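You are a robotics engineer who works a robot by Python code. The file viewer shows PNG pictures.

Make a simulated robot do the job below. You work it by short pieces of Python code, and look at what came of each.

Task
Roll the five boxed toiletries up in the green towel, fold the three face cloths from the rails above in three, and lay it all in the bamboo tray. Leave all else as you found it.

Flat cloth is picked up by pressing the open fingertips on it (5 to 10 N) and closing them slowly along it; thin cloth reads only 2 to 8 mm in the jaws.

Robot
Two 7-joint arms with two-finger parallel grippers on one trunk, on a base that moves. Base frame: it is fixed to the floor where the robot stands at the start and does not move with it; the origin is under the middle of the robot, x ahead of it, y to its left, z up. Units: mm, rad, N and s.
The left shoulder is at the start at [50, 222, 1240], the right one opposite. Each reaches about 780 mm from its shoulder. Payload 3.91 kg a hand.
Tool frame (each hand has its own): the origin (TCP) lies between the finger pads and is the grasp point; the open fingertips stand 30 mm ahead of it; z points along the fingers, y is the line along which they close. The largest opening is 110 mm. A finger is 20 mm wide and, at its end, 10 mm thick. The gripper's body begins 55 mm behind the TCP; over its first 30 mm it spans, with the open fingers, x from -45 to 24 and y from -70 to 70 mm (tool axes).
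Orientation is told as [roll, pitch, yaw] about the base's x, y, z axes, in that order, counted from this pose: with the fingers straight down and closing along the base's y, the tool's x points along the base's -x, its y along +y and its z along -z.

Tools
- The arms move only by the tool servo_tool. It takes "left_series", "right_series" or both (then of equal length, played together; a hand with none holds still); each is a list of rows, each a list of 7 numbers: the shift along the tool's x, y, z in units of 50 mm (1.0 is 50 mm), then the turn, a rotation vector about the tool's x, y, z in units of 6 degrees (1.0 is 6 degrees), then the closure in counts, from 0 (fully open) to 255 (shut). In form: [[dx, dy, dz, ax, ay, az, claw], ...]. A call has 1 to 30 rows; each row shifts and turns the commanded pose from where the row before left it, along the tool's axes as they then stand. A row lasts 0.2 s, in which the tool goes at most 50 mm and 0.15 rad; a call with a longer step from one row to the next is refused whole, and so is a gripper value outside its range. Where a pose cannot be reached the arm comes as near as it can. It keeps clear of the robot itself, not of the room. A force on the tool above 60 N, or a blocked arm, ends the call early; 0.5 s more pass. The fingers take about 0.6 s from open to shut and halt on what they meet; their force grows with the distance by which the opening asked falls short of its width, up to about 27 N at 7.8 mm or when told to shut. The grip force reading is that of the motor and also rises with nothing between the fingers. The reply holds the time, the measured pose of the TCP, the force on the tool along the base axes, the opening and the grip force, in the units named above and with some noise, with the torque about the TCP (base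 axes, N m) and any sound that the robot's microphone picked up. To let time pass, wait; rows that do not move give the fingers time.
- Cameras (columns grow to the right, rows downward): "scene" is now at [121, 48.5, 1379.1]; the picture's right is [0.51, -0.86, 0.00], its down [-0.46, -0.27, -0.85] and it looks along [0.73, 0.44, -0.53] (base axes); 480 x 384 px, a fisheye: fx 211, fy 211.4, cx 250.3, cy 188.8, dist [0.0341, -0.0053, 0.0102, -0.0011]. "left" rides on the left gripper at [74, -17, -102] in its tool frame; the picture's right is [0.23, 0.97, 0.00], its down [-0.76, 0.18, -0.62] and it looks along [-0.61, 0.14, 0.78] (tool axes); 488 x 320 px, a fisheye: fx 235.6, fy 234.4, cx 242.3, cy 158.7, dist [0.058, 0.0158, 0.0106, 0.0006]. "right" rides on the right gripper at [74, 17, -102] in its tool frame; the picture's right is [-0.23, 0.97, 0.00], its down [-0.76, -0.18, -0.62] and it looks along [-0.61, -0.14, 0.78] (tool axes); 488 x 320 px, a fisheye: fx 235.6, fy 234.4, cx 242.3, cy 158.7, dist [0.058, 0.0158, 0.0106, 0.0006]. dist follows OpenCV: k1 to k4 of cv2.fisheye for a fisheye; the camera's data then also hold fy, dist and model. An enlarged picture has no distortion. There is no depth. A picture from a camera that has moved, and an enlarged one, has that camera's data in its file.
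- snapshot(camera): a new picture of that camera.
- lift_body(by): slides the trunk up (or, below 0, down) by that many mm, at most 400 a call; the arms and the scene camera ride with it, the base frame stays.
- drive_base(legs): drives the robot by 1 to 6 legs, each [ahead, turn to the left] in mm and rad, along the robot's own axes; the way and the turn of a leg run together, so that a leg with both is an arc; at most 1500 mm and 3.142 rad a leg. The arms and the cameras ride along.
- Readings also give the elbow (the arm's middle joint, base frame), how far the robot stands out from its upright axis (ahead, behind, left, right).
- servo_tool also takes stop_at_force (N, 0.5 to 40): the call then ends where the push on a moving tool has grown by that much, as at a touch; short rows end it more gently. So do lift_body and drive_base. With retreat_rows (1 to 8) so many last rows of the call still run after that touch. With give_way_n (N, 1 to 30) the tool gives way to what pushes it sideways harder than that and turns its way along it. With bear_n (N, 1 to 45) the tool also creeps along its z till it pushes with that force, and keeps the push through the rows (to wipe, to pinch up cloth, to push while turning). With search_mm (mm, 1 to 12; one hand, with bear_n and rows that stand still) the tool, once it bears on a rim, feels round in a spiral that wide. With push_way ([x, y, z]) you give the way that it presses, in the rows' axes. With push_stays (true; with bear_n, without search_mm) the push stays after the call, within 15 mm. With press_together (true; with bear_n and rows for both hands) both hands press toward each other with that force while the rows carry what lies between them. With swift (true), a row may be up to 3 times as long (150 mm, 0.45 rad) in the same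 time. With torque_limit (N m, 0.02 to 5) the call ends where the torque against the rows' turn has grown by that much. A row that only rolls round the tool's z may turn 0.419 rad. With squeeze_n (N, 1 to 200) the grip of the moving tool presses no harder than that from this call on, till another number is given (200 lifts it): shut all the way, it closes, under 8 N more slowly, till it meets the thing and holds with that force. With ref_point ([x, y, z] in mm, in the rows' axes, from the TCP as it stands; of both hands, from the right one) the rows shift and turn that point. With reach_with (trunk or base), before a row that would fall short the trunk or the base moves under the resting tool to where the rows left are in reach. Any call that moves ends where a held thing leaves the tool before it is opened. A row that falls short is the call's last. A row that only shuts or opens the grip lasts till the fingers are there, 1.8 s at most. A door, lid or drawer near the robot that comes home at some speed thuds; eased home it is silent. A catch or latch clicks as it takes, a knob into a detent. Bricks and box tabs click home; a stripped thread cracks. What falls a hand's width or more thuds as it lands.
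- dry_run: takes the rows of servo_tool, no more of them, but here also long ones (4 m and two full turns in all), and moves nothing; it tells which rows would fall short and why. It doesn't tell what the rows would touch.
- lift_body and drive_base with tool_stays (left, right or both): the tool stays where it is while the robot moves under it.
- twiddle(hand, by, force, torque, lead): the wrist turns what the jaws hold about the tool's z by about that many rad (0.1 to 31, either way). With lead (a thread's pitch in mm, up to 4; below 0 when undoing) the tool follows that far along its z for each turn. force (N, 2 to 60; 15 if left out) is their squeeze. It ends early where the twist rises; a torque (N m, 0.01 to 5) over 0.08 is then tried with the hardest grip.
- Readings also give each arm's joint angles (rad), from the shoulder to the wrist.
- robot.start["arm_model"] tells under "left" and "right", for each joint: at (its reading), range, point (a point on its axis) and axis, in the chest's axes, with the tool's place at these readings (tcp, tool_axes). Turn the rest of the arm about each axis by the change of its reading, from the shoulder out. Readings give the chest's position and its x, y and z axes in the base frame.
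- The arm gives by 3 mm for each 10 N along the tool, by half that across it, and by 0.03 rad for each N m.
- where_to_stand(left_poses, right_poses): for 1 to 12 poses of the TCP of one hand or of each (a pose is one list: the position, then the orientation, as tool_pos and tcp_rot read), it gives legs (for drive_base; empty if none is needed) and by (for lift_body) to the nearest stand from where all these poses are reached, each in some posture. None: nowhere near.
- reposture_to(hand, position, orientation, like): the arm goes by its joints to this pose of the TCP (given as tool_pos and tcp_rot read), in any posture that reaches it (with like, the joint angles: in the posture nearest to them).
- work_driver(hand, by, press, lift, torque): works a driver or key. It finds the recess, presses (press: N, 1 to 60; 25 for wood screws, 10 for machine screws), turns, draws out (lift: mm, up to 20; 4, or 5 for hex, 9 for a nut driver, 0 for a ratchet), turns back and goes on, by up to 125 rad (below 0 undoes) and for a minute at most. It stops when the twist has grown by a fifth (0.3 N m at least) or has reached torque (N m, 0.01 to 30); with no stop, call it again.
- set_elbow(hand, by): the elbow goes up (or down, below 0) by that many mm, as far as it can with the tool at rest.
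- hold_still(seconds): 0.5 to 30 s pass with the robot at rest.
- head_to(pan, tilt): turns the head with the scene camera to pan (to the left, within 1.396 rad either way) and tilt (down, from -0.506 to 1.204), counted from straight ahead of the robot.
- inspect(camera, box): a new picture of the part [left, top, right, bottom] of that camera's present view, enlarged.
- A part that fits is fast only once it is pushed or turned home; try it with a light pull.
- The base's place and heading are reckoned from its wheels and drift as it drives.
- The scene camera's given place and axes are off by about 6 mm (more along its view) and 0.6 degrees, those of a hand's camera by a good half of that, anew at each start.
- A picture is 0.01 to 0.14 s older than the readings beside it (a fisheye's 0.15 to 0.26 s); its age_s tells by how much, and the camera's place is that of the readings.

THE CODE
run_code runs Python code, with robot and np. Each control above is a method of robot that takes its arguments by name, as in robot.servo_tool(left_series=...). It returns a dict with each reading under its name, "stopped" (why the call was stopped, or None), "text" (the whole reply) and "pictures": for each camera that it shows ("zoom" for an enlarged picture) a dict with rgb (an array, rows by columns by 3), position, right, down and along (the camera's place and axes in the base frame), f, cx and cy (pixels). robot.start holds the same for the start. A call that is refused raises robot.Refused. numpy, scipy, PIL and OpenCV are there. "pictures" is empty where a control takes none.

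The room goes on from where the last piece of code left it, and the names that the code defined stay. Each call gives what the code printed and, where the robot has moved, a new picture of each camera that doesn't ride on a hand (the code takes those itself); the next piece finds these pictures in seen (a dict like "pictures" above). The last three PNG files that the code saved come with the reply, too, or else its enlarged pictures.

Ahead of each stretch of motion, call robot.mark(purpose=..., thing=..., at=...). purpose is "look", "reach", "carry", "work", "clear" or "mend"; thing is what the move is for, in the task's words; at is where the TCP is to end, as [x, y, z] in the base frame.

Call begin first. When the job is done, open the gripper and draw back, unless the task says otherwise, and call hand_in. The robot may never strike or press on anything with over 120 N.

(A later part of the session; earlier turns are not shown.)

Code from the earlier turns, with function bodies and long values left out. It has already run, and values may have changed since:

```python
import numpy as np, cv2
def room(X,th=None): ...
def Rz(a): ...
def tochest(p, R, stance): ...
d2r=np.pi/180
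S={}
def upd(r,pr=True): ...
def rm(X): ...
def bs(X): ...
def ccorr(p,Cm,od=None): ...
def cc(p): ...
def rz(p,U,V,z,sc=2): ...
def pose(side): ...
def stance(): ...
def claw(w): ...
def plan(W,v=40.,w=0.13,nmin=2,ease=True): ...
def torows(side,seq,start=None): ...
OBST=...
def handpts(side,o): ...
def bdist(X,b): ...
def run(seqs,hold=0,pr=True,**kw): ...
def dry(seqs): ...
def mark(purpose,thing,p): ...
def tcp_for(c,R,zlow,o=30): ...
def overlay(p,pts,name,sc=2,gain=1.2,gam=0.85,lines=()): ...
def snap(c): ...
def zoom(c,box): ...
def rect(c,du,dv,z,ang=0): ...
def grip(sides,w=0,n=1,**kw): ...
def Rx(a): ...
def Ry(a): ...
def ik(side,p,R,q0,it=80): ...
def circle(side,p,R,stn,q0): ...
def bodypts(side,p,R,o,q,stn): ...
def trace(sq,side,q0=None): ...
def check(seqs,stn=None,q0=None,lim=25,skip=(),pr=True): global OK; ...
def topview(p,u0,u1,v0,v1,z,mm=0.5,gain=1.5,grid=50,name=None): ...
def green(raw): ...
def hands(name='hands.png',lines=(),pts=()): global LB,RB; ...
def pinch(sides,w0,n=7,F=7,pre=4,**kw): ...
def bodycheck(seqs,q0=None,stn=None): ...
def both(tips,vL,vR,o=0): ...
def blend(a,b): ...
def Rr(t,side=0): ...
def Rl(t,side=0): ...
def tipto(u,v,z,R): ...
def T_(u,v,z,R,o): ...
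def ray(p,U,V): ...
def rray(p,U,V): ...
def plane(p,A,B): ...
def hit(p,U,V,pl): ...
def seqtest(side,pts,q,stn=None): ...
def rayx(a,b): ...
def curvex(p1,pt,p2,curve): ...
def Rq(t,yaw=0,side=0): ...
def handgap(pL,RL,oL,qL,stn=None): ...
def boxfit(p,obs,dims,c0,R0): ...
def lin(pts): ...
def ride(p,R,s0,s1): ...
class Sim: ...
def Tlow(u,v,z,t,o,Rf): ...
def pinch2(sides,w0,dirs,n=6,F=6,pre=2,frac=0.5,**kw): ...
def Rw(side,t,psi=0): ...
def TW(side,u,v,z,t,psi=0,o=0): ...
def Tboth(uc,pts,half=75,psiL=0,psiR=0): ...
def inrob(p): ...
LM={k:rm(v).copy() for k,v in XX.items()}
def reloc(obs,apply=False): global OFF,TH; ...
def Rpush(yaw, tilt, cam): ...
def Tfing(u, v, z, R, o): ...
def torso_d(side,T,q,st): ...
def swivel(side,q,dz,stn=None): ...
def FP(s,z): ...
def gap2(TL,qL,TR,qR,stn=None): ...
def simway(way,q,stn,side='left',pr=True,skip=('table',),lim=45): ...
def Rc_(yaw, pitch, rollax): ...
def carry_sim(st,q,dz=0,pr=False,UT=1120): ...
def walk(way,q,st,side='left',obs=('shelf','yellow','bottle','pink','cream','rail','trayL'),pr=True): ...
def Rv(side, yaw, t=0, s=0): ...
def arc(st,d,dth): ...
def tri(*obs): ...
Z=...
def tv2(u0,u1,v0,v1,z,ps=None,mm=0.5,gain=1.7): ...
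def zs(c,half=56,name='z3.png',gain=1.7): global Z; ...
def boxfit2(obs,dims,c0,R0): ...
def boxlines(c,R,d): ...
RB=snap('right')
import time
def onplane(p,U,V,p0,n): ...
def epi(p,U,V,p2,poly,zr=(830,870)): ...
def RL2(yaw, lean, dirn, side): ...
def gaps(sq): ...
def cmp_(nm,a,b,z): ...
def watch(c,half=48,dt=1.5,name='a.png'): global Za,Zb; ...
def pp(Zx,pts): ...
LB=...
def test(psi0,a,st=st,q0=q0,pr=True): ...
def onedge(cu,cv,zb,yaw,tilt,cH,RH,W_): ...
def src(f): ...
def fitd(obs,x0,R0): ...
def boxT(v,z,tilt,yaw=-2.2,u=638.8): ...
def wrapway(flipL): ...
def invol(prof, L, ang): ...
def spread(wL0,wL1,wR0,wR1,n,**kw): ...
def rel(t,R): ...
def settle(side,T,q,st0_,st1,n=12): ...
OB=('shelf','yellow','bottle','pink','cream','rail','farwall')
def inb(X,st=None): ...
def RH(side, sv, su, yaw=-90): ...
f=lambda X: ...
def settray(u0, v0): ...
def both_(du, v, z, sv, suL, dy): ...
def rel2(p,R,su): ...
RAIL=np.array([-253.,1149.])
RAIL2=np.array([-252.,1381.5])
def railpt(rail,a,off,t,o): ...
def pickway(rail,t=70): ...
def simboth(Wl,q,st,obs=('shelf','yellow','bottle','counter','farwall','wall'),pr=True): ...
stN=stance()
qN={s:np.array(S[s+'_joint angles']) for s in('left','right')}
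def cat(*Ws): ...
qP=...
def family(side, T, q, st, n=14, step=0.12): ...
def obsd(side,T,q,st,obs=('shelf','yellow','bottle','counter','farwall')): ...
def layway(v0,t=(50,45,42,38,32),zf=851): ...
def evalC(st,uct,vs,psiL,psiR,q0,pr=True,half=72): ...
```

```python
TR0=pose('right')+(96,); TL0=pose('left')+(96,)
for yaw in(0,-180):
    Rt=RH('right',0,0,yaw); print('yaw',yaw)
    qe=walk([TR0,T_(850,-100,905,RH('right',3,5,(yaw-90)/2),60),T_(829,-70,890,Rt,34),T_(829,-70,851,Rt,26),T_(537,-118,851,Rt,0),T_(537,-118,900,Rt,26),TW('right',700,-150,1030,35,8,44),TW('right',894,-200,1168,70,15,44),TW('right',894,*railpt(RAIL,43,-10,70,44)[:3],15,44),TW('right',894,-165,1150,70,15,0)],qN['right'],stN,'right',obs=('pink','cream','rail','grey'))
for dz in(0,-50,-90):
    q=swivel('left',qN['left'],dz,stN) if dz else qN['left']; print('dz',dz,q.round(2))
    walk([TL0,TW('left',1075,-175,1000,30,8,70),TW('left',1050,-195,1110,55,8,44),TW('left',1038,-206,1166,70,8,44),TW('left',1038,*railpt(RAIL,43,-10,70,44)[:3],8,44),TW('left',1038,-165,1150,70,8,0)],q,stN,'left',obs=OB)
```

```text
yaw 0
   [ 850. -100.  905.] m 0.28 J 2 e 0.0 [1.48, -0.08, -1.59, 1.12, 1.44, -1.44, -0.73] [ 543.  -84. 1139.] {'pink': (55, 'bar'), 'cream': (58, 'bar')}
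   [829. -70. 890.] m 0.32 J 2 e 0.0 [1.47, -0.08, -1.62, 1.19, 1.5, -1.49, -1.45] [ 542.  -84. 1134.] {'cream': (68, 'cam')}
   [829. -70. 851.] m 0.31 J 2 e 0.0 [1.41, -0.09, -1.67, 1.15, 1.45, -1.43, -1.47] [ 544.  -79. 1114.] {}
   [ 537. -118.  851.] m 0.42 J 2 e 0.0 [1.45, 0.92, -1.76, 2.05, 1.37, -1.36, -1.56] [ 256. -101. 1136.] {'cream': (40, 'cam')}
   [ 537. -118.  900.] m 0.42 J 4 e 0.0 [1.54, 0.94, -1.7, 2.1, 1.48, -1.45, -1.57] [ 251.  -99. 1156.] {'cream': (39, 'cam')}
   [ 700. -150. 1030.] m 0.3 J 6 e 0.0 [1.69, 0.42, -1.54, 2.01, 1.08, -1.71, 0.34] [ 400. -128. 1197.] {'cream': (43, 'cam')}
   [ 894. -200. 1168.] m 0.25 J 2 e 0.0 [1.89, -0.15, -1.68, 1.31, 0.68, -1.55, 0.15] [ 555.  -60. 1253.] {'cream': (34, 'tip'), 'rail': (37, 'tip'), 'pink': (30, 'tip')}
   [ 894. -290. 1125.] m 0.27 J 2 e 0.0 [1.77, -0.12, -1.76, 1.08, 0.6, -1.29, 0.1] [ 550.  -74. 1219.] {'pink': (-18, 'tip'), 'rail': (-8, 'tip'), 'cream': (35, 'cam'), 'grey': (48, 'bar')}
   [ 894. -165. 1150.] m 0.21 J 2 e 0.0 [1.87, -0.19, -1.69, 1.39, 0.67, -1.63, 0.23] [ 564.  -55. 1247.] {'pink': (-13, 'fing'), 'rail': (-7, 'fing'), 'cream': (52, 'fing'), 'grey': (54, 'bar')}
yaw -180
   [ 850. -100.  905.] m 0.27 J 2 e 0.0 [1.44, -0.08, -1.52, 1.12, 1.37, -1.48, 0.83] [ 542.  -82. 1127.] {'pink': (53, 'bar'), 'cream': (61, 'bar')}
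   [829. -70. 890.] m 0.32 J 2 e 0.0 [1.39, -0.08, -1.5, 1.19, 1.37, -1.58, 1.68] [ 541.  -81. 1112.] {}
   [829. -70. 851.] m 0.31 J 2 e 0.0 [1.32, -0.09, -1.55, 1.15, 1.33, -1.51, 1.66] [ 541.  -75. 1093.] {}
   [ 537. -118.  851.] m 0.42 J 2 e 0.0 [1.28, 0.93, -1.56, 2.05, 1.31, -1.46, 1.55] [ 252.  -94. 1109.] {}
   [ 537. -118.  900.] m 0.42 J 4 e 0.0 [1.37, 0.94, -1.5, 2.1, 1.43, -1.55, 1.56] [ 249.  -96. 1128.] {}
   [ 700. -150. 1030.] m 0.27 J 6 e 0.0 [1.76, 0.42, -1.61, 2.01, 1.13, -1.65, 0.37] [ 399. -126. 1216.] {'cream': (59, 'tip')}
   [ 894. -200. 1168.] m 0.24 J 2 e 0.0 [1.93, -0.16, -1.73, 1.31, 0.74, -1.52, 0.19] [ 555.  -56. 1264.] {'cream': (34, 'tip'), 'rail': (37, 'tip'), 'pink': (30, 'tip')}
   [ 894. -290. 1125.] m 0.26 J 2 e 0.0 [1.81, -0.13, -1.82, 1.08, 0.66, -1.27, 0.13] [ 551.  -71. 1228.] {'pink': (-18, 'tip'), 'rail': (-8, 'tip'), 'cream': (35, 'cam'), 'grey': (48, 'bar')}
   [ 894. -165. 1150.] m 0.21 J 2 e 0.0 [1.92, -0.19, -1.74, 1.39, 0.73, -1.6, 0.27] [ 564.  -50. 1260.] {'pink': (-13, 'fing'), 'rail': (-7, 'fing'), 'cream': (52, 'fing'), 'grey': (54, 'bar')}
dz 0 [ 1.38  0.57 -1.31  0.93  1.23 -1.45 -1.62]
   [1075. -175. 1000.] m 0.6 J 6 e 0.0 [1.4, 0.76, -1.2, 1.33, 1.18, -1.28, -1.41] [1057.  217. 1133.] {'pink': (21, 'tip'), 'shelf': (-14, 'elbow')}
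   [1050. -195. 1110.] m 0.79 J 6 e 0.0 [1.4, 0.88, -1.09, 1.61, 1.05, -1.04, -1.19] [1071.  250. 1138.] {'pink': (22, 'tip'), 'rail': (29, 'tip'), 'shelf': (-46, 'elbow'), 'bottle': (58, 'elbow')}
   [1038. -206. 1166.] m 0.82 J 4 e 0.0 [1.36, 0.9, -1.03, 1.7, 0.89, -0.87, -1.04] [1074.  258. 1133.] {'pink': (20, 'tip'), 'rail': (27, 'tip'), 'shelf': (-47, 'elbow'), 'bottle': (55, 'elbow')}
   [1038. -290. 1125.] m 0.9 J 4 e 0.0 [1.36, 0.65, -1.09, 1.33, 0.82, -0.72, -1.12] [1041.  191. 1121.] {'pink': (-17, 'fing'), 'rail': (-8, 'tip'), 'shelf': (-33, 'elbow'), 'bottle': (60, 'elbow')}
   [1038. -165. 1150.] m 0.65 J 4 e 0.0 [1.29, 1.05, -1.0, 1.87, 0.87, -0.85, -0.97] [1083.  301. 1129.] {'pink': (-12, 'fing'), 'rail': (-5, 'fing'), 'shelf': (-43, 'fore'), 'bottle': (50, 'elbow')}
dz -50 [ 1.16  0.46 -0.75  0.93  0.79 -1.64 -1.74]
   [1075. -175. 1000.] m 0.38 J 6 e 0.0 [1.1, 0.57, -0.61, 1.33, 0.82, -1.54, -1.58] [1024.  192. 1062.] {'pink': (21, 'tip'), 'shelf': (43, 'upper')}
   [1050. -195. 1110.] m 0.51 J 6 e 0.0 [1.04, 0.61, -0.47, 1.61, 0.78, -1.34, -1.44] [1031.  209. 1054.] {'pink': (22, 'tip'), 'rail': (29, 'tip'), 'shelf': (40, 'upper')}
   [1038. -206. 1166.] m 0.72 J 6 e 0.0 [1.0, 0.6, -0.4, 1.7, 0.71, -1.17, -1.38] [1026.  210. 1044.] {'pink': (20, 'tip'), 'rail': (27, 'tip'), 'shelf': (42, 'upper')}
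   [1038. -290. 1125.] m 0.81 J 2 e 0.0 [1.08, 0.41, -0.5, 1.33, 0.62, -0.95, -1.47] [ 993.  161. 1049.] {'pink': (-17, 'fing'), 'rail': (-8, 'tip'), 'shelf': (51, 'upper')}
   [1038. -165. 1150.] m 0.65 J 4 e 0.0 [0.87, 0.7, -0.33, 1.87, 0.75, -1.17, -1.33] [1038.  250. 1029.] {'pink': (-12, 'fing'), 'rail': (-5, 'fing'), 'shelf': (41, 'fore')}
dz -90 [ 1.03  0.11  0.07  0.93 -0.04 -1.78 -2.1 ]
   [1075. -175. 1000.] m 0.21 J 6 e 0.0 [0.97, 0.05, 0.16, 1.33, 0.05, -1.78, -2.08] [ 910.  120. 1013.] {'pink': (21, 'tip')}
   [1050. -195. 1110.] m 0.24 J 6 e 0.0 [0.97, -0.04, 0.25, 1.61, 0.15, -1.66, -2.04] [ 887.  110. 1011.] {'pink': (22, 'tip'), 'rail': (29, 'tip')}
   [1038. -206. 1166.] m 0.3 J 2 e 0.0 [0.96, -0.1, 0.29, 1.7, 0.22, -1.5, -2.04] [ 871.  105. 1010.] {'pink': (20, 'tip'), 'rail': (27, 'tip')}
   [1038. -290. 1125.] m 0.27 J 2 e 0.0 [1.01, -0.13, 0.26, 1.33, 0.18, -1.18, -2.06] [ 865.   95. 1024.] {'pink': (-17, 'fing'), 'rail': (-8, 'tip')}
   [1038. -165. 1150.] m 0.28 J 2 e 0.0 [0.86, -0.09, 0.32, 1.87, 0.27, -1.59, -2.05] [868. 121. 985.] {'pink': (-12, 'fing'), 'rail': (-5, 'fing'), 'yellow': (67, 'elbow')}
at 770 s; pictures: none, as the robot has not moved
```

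```python
Rt=RH('right',0,0,-180)
WR=[T_(850,-100,906,RH('right',3,5,-135),60),T_(831,-72,897,RH('right',0,0,-176),36),T_(828.5,-70,884,Rt,34)]
sq=plan({'right':WR},v=[30,30,14],w=0.135); r_=check(sq,lim=30); g=gaps({'right':sq['right'],'left':[pose('left')+(96,)]*len(sq['right'])}); print(g)
if OK and g[0]>12:
    mark('reach','bamboo tray',tipto(828.5,-70,851,Rt)); run(sq,hold=1); time.sleep(0.3)
    ZH=zoom('right',[180,60,300,180]); overlay(ZH,[],'zh.png',gain=1.3,lines=[[(824,60,870),(824,-200,870)],[(833,60,870),(833,-200,870)]]); hands()
```

```text
right rows 14 ikerr 0.0 margin 0.27 J 2 q [1.38, -0.08, -1.51, 1.19, 1.37, -1.57, 1.67] elbow [ 540.  -80. 1109.]
     {('tip', 'trayN'): (18.8, 13)}
(129, 'box', 'box')
t=773.7 stopped=None base=[260.8, 561.2, -0.537] chest z=1164.4
left: p=[1091.86 -142.22  934.8 ] z=[0.12, -0.14, -0.98] y=[0.01, -0.99, 0.14] F=[-0.36  0.01 -1.6 ] open=97.2 gf=0.0 elbow=[1025.  169. 1119.]
     q=[1.38, 0.57, -1.31, 0.92, 1.23, -1.45, -1.62]
right: p=[828.08 -70.49 913.9 ] z=[0.01, -0.0, -1.0] y=[1.0, 0.0, 0.0] F=[ 0.89  0.22 -1.2 ] open=35.1 gf=0.1 elbow=[ 539.  -81. 1109.]
     q=[1.38, -0.07, -1.51, 1.19, 1.36, -1.56, 1.67]
  | right joints allow a turn about the tool's z of: [1.396, -4.538] | stops so far: 3
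   err {'right': [-0.4, -0.5, -0.1]}
at 774 s; pictures: scene, zh.png, hands.png
```

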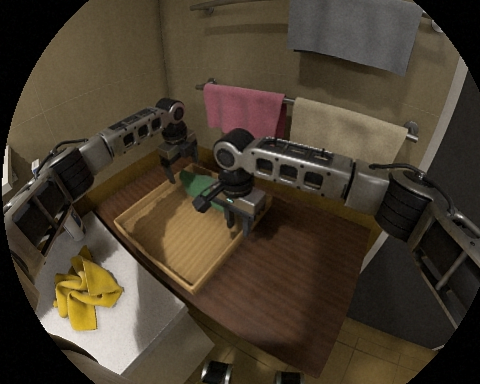

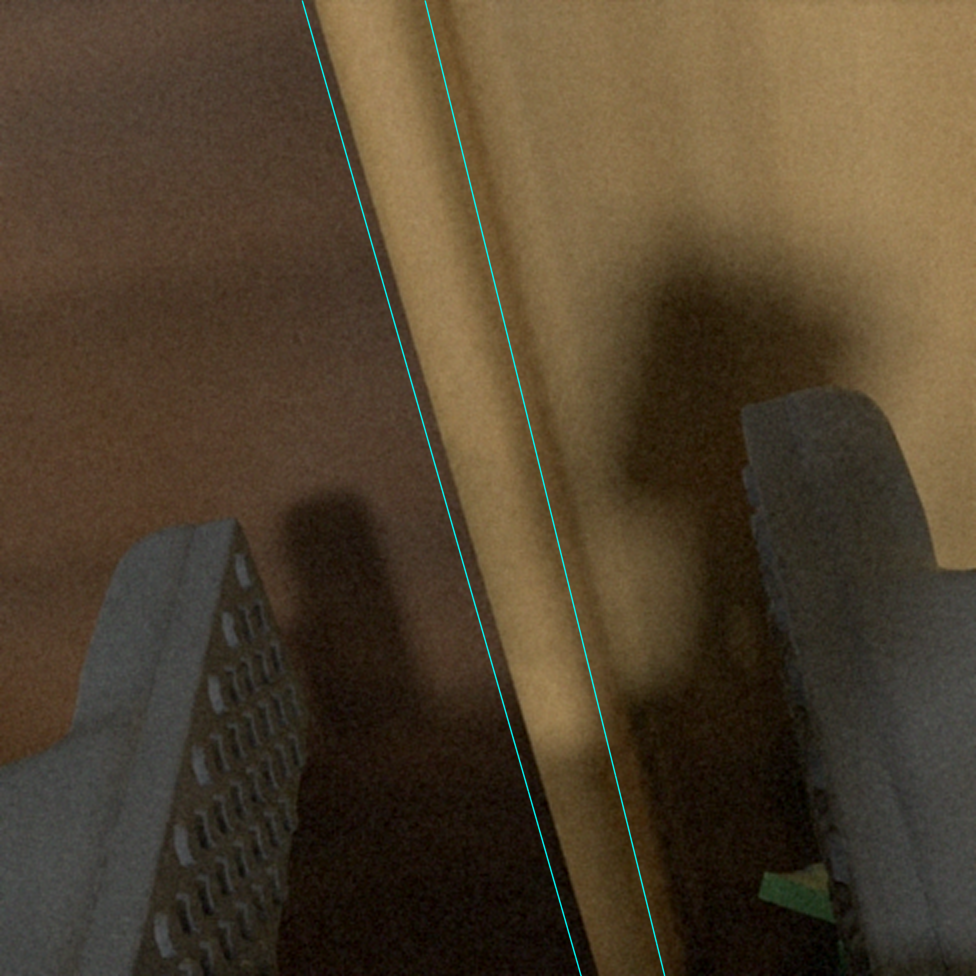

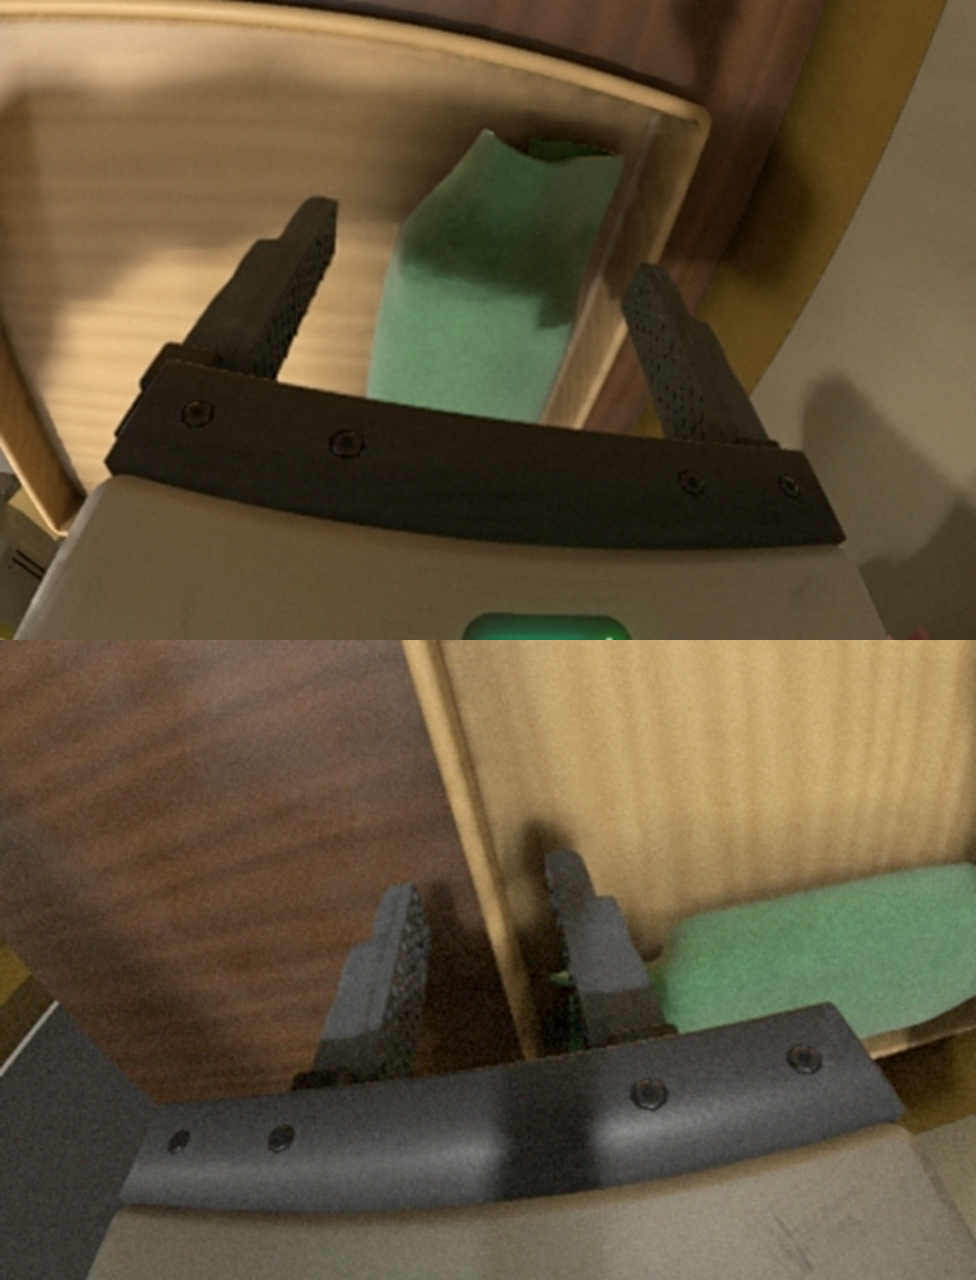

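```python
sq=plan({'right':[T_(829.3,-70,866,Rt,32),T_(829.5,-70,850,Rt,24)]},v=14); check(sq,lim=25,skip=('trayN','table'))
run(sq,pr=False); r=grip(['right'],0,n=1,squeeze_n=200); print(S['right_opening'],pose('right')[0],room(S['right_wrist_force']))
if 5<S['right_opening']<10:
    p,R=pose('right'); R2_=Rz(-0.8*d2r)@R
    sq=plan({'right':[(np.array([537,-117,p[2]]),R2_,0)]},v=22); check(sq,lim=30,skip=('trayN','table','trayR'))
    if OK:
        mark('carry','bamboo tray',sq['right'][-1][0]); run(sq,hold=1); time.sleep(0.3); zs((700,-115,850),half=95,name='z3.png',gain=1.5)
```

```text
right rows 4 ikerr 0.0 margin 0.31 J 2 q [1.32, -0.09, -1.55, 1.14, 1.33, -1.51, 1.66] elbow [ 542.  -75. 1093.]
     {}
6.5 [829.27 -69.86 879.7 ] [-0.51  0.49 -1.4 ]
right rows 15 ikerr 0.0 margin 0.35 J 2 q [1.27, 0.93, -1.56, 2.05, 1.31, -1.46, 1.57] elbow [ 252.  -94. 1107.]
     {}
t=779.1 stopped=None base=[260.8, 561.2, -0.537] chest z=1164.0
left: p=[1092.22 -142.23  934.5 ] z=[0.12, -0.14, -0.98] y=[0.01, -0.99, 0.14] F=[-0.43  0.43 -1.2 ] open=97.2 gf=0.1 elbow=[1025.  169. 1119.]
     q=[1.38, 0.57, -1.31, 0.92, 1.23, -1.45, -1.62]
right: p=[ 537.39 -115.24  879.7 ] z=[0.0, 0.0, -1.0] y=[1.0, -0.01, 0.0] F=[ 2.1   1.57 -1.1 ] open=6.8 gf=27.0 elbow=[ 252.  -94. 1110.]
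     q=[1.29, 0.93, -1.58, 2.06, 1.31, -1.44, 1.58]
  | right joints allow a turn about the tool's z of: [1.396, -4.538] | stops so far: 3
   err {'right': [0.4, 1.8, 0.0]}
at 779 s; pictures: scene, z3.png
```

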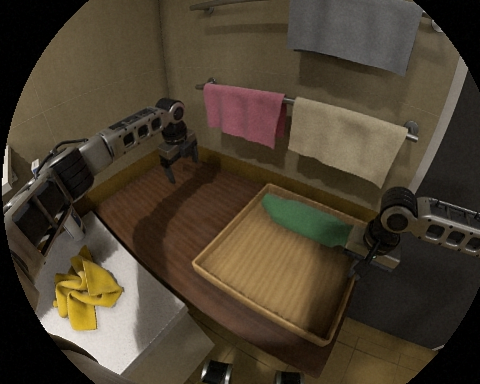

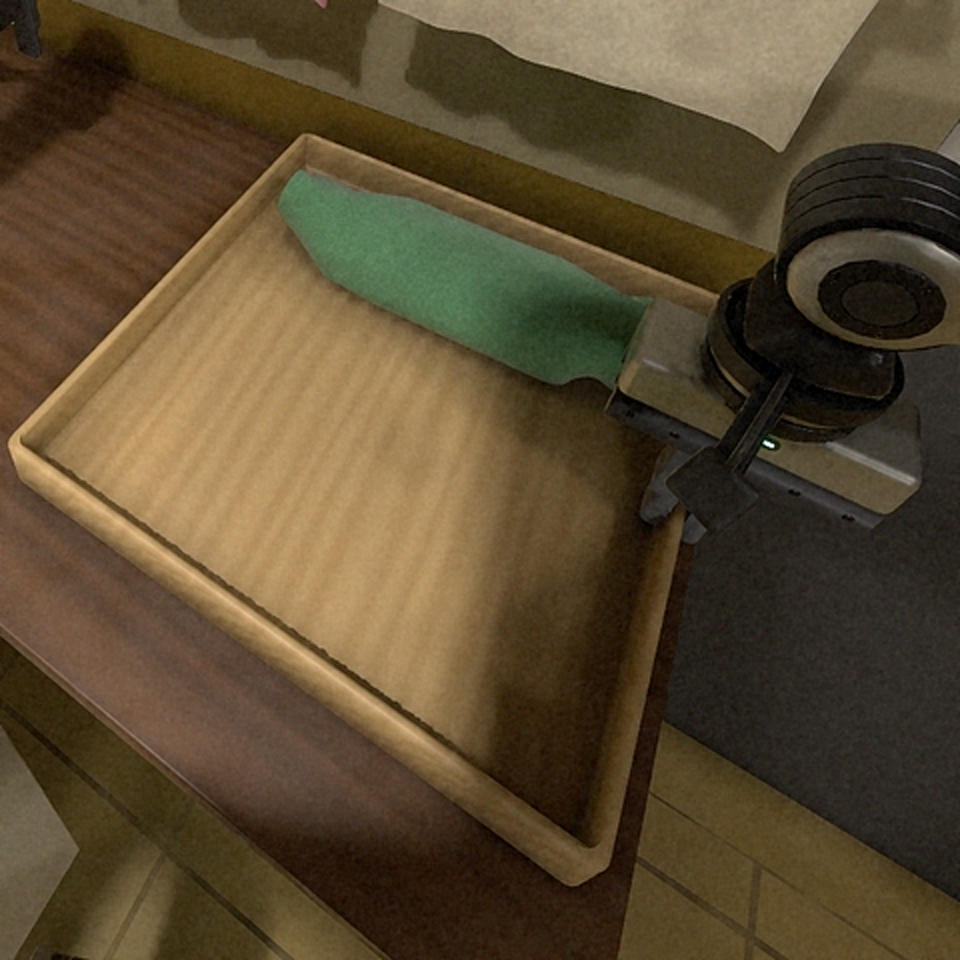

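```python
Z27=Z
print('tray',rz(Z,7,441,870).round(1),rz(Z,604,860,870).round(1),rz(Z,305,132,870).round(1))
print('roll near',[rz(Z,U,V,842)[:2].round().tolist() for U,V in [(326,276),(420,325),(500,362),(557,385)]])
ZP=zs((965,-245,1090),half=52,name='a.png',gain=1.6)
overlay(ZP,[LM['pink FN'],LM['pink FF'],LM['rail far']],'a.png',gain=1.6,lines=[[(530,-253,1149),(1115,-251,1149)]])
ZC=zs((690,-245,1090),half=72,name='b.png',gain=1.6)
overlay(ZC,[LM['cream FN'],LM['cream BN'],LM['rail']],'b.png',gain=1.6,lines=[[(530,-253,1149),(1115,-251,1149)]]);
```

```text
tray [870.3  61.3 870. ] [538.7  60.3 870. ] [ 866.8 -283.4  870. ]
roll near [[785.0, -173.0], [709.0, -169.0], [651.0, -170.0], [614.0, -173.0]]
at 779 s; pictures: a.png, b.png
```

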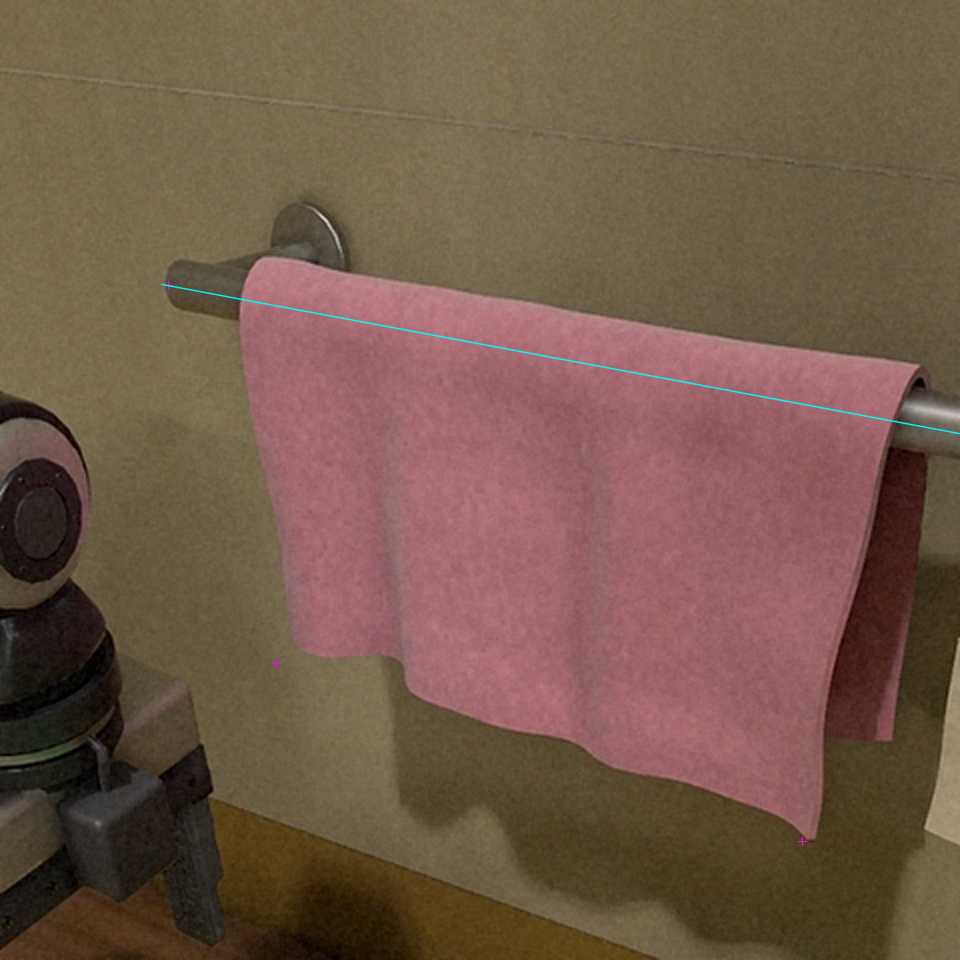

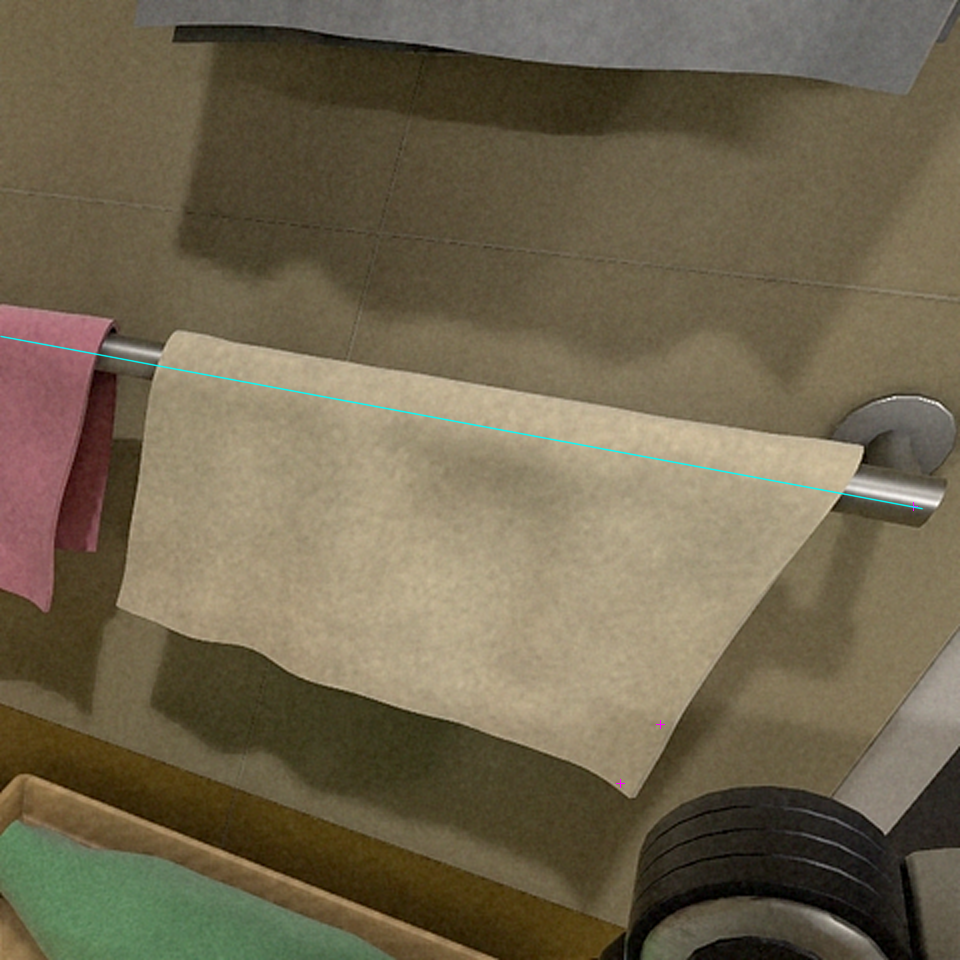

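```python
settray(534,-284)
print('pink top',onplane(ZP,268,258,np.array([0,-251,0.]),np.array([0,1,0.])).round(1),onplane(ZP,920,366,np.array([0,-252,0.]),np.array([0,1,0.])).round(1))
print('pink bottom',[onplane(ZP,U,V,np.array([0,-240,0.]),np.array([0,1,0.])).round().tolist() for U,V in[(300,650),(410,690),(570,738),(700,785),(815,840)]],'back',onplane(ZP,892,740,np.array([0,-266,0.]),np.array([0,1,0.])).round())
print('cream top',onplane(ZC,178,331,np.array([0,-252,0.]),np.array([0,1,0.])).round(1),onplane(ZC,864,446,np.array([0,-253,0.]),np.array([0,1,0.])).round(1))
mark('clear','bamboo tray',pose('right')[0]+[0,0,45])
pR,RR_=pose('right'); run({'right':[(pR,RR_,18),(pR+[0,0,8],RR_,24)]},pr=False)
mark('reach','pink face cloth',TW('left',1038,-257,1147,70,8)[0])
upd(robot.set_elbow(hand='left',by=-65),False); print(np.round(S['left_joint angles'],2),rm(S['left_elbow']).round())
pre=railpt(RAIL,-35,0,70,50)
WL=[TW('left',1092,-148,925,10,7,90),TW('left',1075,-165,1010,30,8,70),TW('left',1050,-180,1115,55,8,54),TW('left',1039,-195,1165,70,8,50),TW('left',1038,pre[0],pre[1],70,8,50)]
WR=[T_(538,-115,895,RR_,28),T_(620,-125,980,RH('right',18,4,-135),40),TW('right',790,-165,1105,52,10,50),TW('right',890,-195,1165,70,12,50),TW('right',894,pre[0],pre[1],70,12,50)]
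sq=plan({'left':WL,'right':WR},v=[16,40,42,35,14],w=0.135); r_=check(sq,lim=40); g=gaps(sq); print(g); bodycheck(sq)
```

```text
pink top [1062.  -251.  1163.3] [ 824.7 -252.  1164.2]
pink bottom [[1059.0, -240.0, 1032.0], [1006.0, -240.0, 1029.0], [935.0, -240.0, 1030.0], [882.0, -240.0, 1027.0], [837.0, -240.0, 1020.0]] back [ 826. -266. 1048.]
cream top [ 794.2 -252.  1164.3] [ 553.6 -253.  1164.8]
[ 1.11  0.4  -0.58  0.92  0.64 -1.68 -1.8 ] [ 989.  153. 1057.]
left rows 23 ikerr 0.0001 margin 0.29 J 6 q [0.96, 0.43, -0.26, 1.64, 0.6, -1.23, -1.52] elbow [ 994.  181. 1024.]
     {('tip', 'pink'): (21.8, 22), ('fing', 'pink'): (37.9, 6), ('tip', 'rail'): (27.3, 22)}
right rows 23 ikerr 0.0001 margin 0.2 J 2 q [1.93, -0.19, -1.79, 1.21, 0.77, -1.48, 0.18] elbow [ 563.  -50. 1264.]
     {('tip', 'table'): (36.3, 0), ('tip', 'trayN'): (6.5, 0), ('fing', 'trayN'): (29.6, 0), ('tip', 'pink'): (21.4, 22), ('tip', 'rail'): (26.8, 22)}
(60, 'box', 'box')
  torso left {}
  torso right {}
at 782 s; pictures: scene
```

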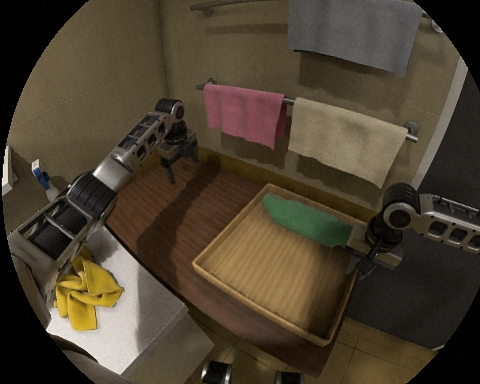

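```python
OBST['pink']=([823,-272,1018],[1070,-234,1166]); OBST['cream']=([552,-272,1018],[798,-234,1166])
WL=[TW('left',1090,-148,925,10,7,90),TW('left',1062,-165,1010,30,7,70),TW('left',1028,-180,1115,55,6,54),TW('left',1014,-195,1165,70,6,50),TW('left',1013,pre[0],pre[1],70,6,50)]
WR=[T_(538,-115,895,RR_,28),T_(615,-125,980,RH('right',18,4,-135),40),TW('right',775,-165,1105,52,8,50),TW('right',873,-195,1165,70,10,50),TW('right',877,pre[0],pre[1],70,10,50)]
sq=plan({'left':WL,'right':WR},v=[16,40,42,35,14],w=0.135); r_=check(sq,lim=40); g=gaps(sq); print(g)
if OK and g[0]>20:
    run(sq,hold=1); time.sleep(0.3); zs((945,-245,1120),half=60,name='z3.png',gain=1.6); hands(lines=[[(700,-252.5,1149),(1115,-251,1149)]])
```

```text
left rows 23 ikerr 0.0 margin 0.29 J 6 q [0.95, 0.4, -0.27, 1.69, 0.6, -1.25, -1.5] elbow [ 988.  177. 1020.]
     {('fing', 'pink'): (35.9, 6), ('tip', 'pink'): (18.6, 22), ('tip', 'rail'): (27.6, 22)}
right rows 23 ikerr 0.0001 margin 0.23 J 6 q [1.95, -0.16, -1.79, 1.26, 0.78, -1.53, 0.2] elbow [ 554.  -54. 1268.]
     {('tip', 'table'): (36.3, 0), ('tip', 'trayN'): (6.5, 0), ('fing', 'trayN'): (29.6, 0), ('tip', 'pink'): (18.2, 22), ('tip', 'rail'): (27.0, 22)}
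(54, 'box', 'box')
t=786.5 stopped=None base=[260.8, 561.2, -0.537] chest z=1164.6
left: p=[1011.72 -192.58 1172.1 ] z=[0.11, -0.93, -0.34] y=[0.01, -0.34, 0.94] F=[ 0.42  1.79 -2.5 ] open=50.2 gf=0.0 elbow=[ 985.  173. 1019.]
     q=[0.95, 0.39, -0.25, 1.68, 0.59, -1.27, -1.51]
right: p=[ 873.65 -192.39 1169.4 ] z=[0.17, -0.92, -0.34] y=[-0.0, 0.35, -0.94] F=[ 1.82  1.53 -4.8 ] open=50.8 gf=0.1 elbow=[ 557.  -53. 1266.]
     q=[1.94, -0.17, -1.79, 1.25, 0.79, -1.53, 0.19]
  | left joints allow a turn about the tool's z of: [3.142, -2.793] | right joints allow a turn about the tool's z of: [3.491, -3.316] | stops so far: 3
   err {'left': [1.9, -0.5, 0.9], 'right': [1.9, -0.0, -1.7]}
at 787 s; pictures: scene, z3.png, hands.png
```

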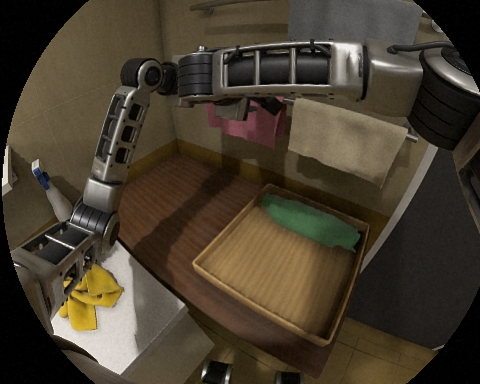

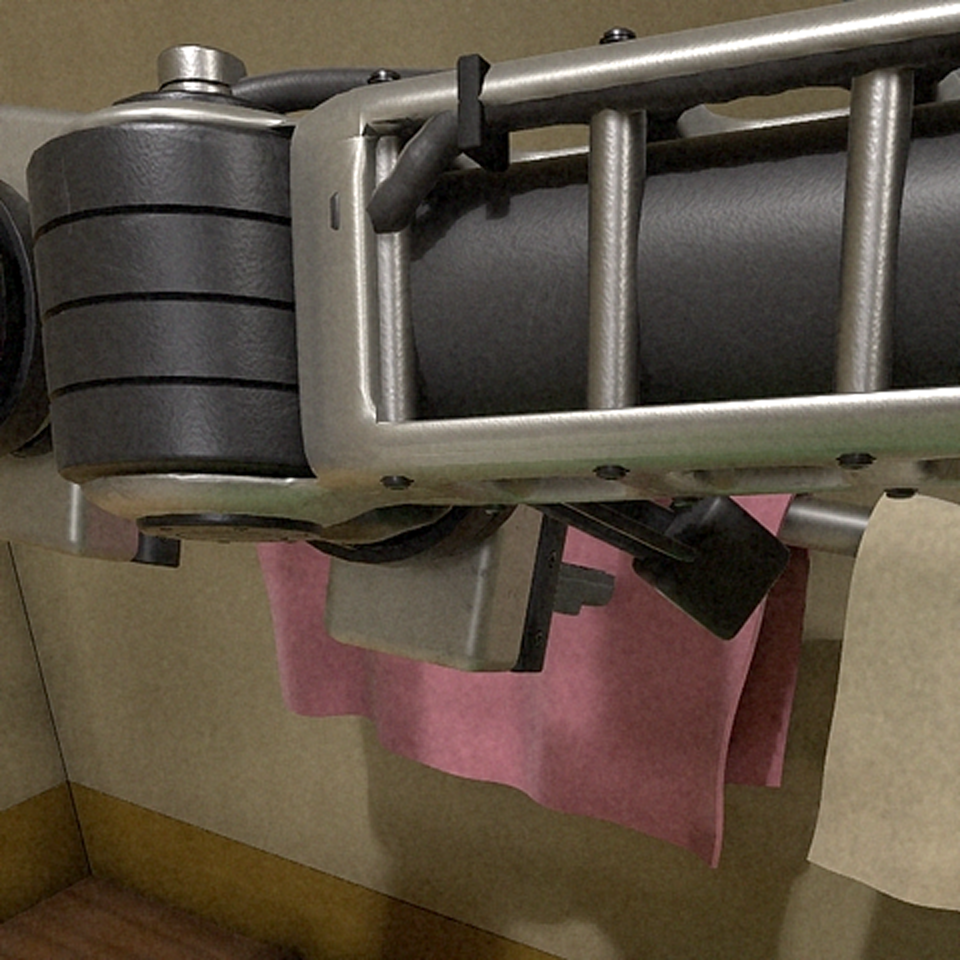

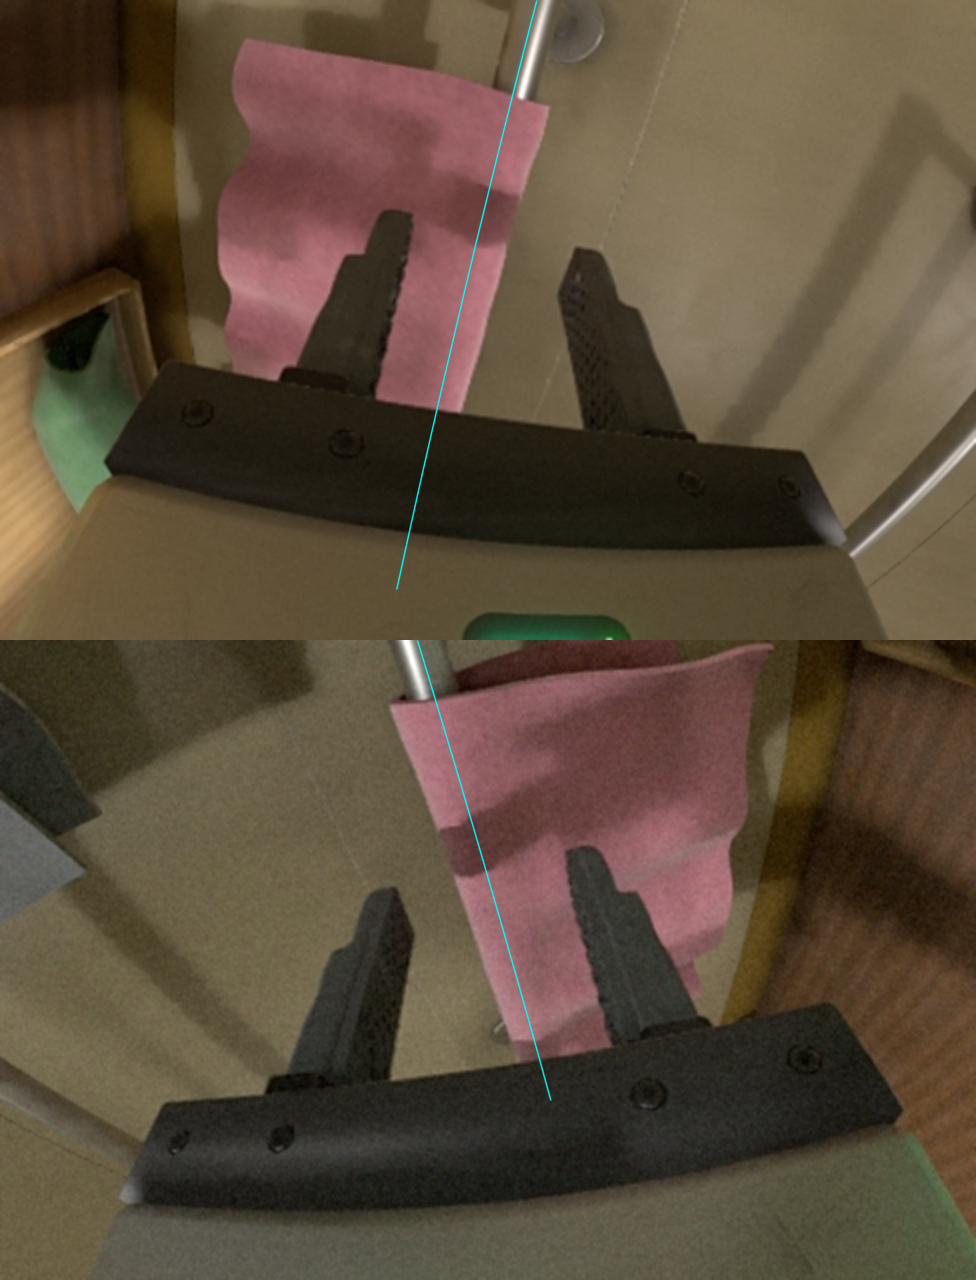

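```python
Zl=zoom('left',[230,0,310,80]); overlay(Zl,[],'a.png',gain=1.3)
Zr=zoom('right',[170,0,250,80]); overlay(Zr,[],'b.png',gain=1.3)
V_=lambda p,U,V,v=-252: onplane(p,U,V,np.array([0,v,0.]),np.array([0,1,0.])).round(1)
print('L top',[V_(LB,U,V) for U,V in[(549,106),(518,200),(497,290),(461,412)]])
print('R top',[V_(RB,U,V) for U,V in[(389,65),(440,190),(480,300),(520,420)]])
print('tri top L',tri((LB,549,106),(ZP,268,258)),'R',tri((RB,389,65),(ZP,920,366)))
print('tri bottom L',tri((LB,246,38),(ZP,298,648)),'R',tri((RB,774,6),(ZP,815,840)),tri((RB,774,6),(Z,717,867)))
Zq=zoom('left',[0,120,110,270]); overlay(Zq,[],'c.png',gain=2.4);
```

```text
L top [array([1060.7, -252. , 1162.5]), array([1024.2, -252. , 1160.8]), array([ 985.4, -252. , 1162.3]), array([ 915.1, -252. , 1161.4])]
R top [array([ 821.9, -252. , 1163. ]), array([ 870.3, -252. , 1160.8]), array([ 929.6, -252. , 1160. ]), array([1040.6, -252. , 1160.7])]
tri top L (array([1060.9, -249.8, 1163.3]), np.float64(0.3)) R (array([ 821.3, -246.3, 1164.7]), np.float64(1.4))
tri bottom L (array([1063.5, -243.7, 1031. ]), np.float64(0.5)) R (array([ 831.7, -229.3, 1026.9]), np.float64(0.6)) (array([ 831.3, -228.5, 1028. ]), np.float64(0.5))
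at 787 s; pictures: a.png, b.png, c.png
```

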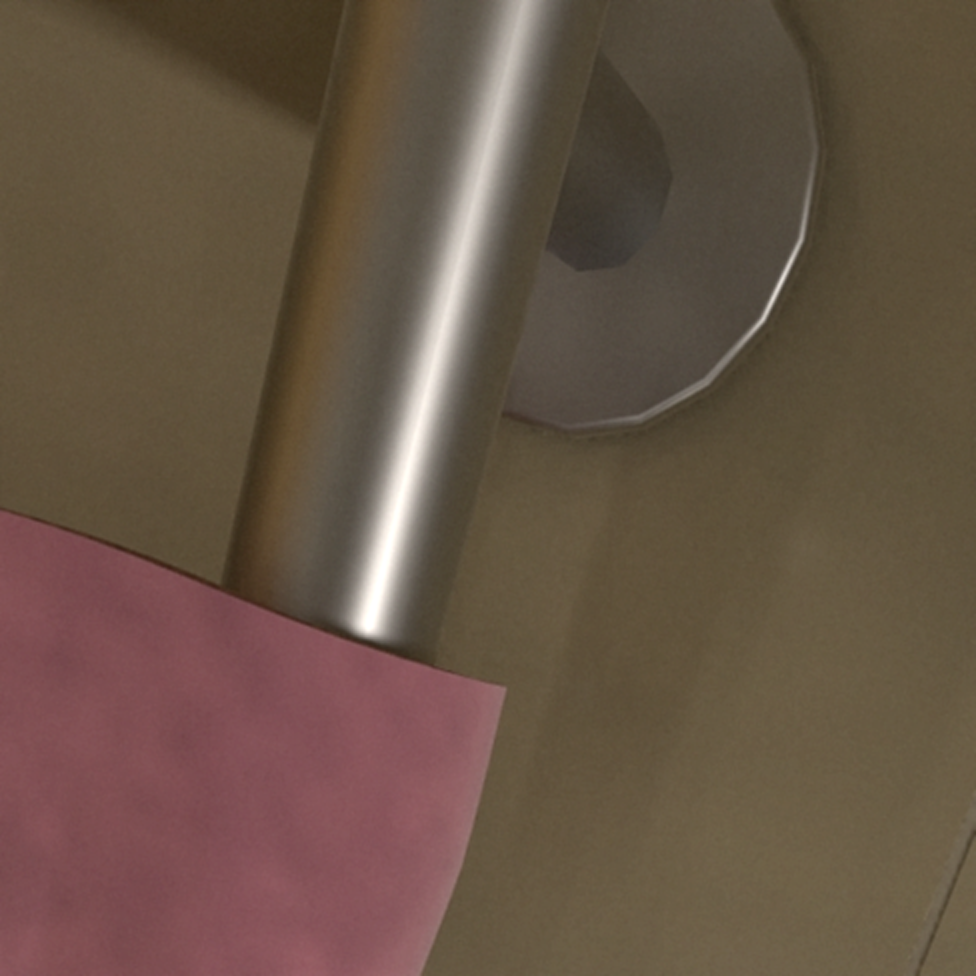

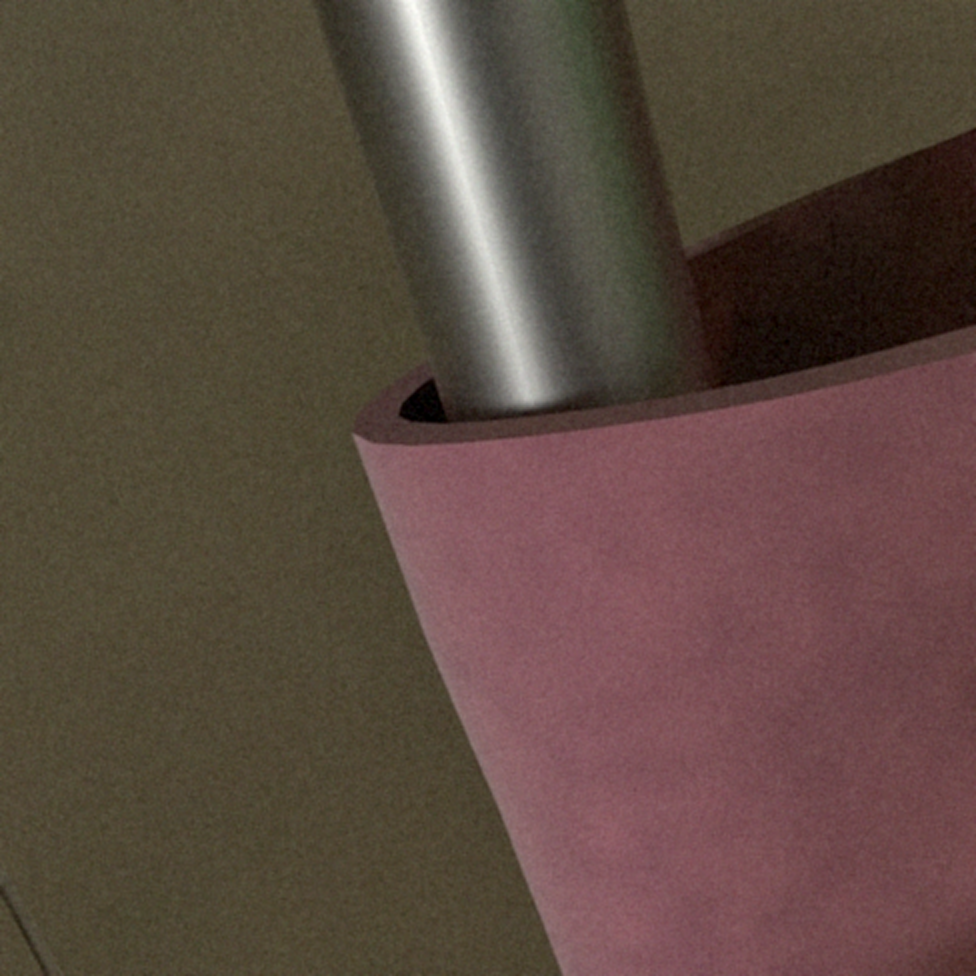

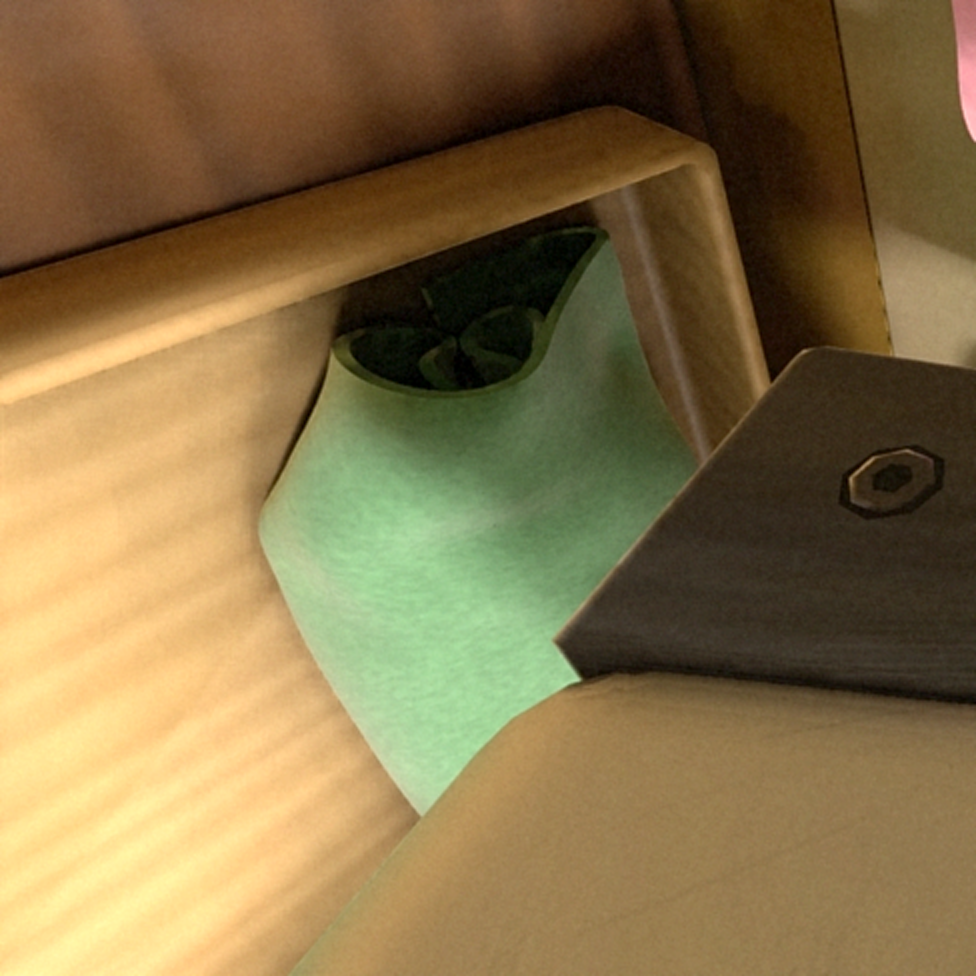

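```python
def railfit(p,e1,e2,v=-251):
    # two silhouette points -> centre z on plane v, radius
    ls=[]
    for U,V in(e1,e2):
        a,d=rray(p,U,V); d2=d[1:]/np.linalg.norm(d[1:]); n=np.array([-d2[1],d2[0]]); 
        if n[1]<0:n=-n
        ls.append((n,n@a[1:]))
    zs_=[(c-n[0]*v)/n[1] for n,c in ls]; zc=np.mean(zs_); return round(zc,1),round(abs(zs_[1]-zs_[0])/2*ls[0][0][1],1)
for v in(-249,-252): print(v,'L',railfit(Zl,(226,570),(441,630),v),railfit(Zl,(345,10),(606,10),v),'R',railfit(Zr,(436,380),(714,370),v),railfit(Zr,(320,10),(630,10),v))
for s,P,pts in(('left',LB,[(412,213),(576,248)]),('right',RB,[(396,248),(567,211)])):
    p,R=pose(s); print(s,[(R.T@(onplane(P,U,V,p+30*R[:,2],R[:,2])-p)).round(1).tolist() for U,V in pts],S[s+'_opening'])
print('plate',tri((Zl,640,150),(ZP,308,243)))
print('hem L',[V_(LB,U,V,-238) for U,V in[(234,85),(220,220),(226,330)]],'hem R',[V_(RB,U,V,-236) for U,V in[(750,100),(730,210),(727,280)]],'back',tri((ZP,892,740),(RB,678,8)))
```

```text
-249 L (np.float64(1150.1), np.float64(7.6)) (np.float64(1150.2), np.float64(7.7)) R (np.float64(1149.5), np.float64(8.0)) (np.float64(1149.4), np.float64(7.9))
-252 L (np.float64(1149.4), np.float64(7.7)) (np.float64(1149.4), np.float64(7.8)) R (np.float64(1148.8), np.float64(8.2)) (np.float64(1148.7), np.float64(8.1))
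left [[7.5, -25.9, 30.0], [6.9, 27.4, 30.0]] 50.2
right [[8.5, -26.3, 30.0], [9.0, 28.3, 30.0]] 50.8
plate (array([1097.5, -309.1, 1153. ]), np.float64(1.6))
hem L [array([1043.5, -238. , 1032.3]), array([ 977.8, -238. , 1024.2]), array([ 911.6, -238. , 1023.5])] hem R [array([ 871.7, -236. , 1028.2]), array([ 928.3, -236. , 1032.1]), array([ 981.5, -236. , 1024.3])] back (array([ 830.9, -264.9, 1046.3]), np.float64(5.4))
at 787 s; pictures: none, as the robot has not moved
```

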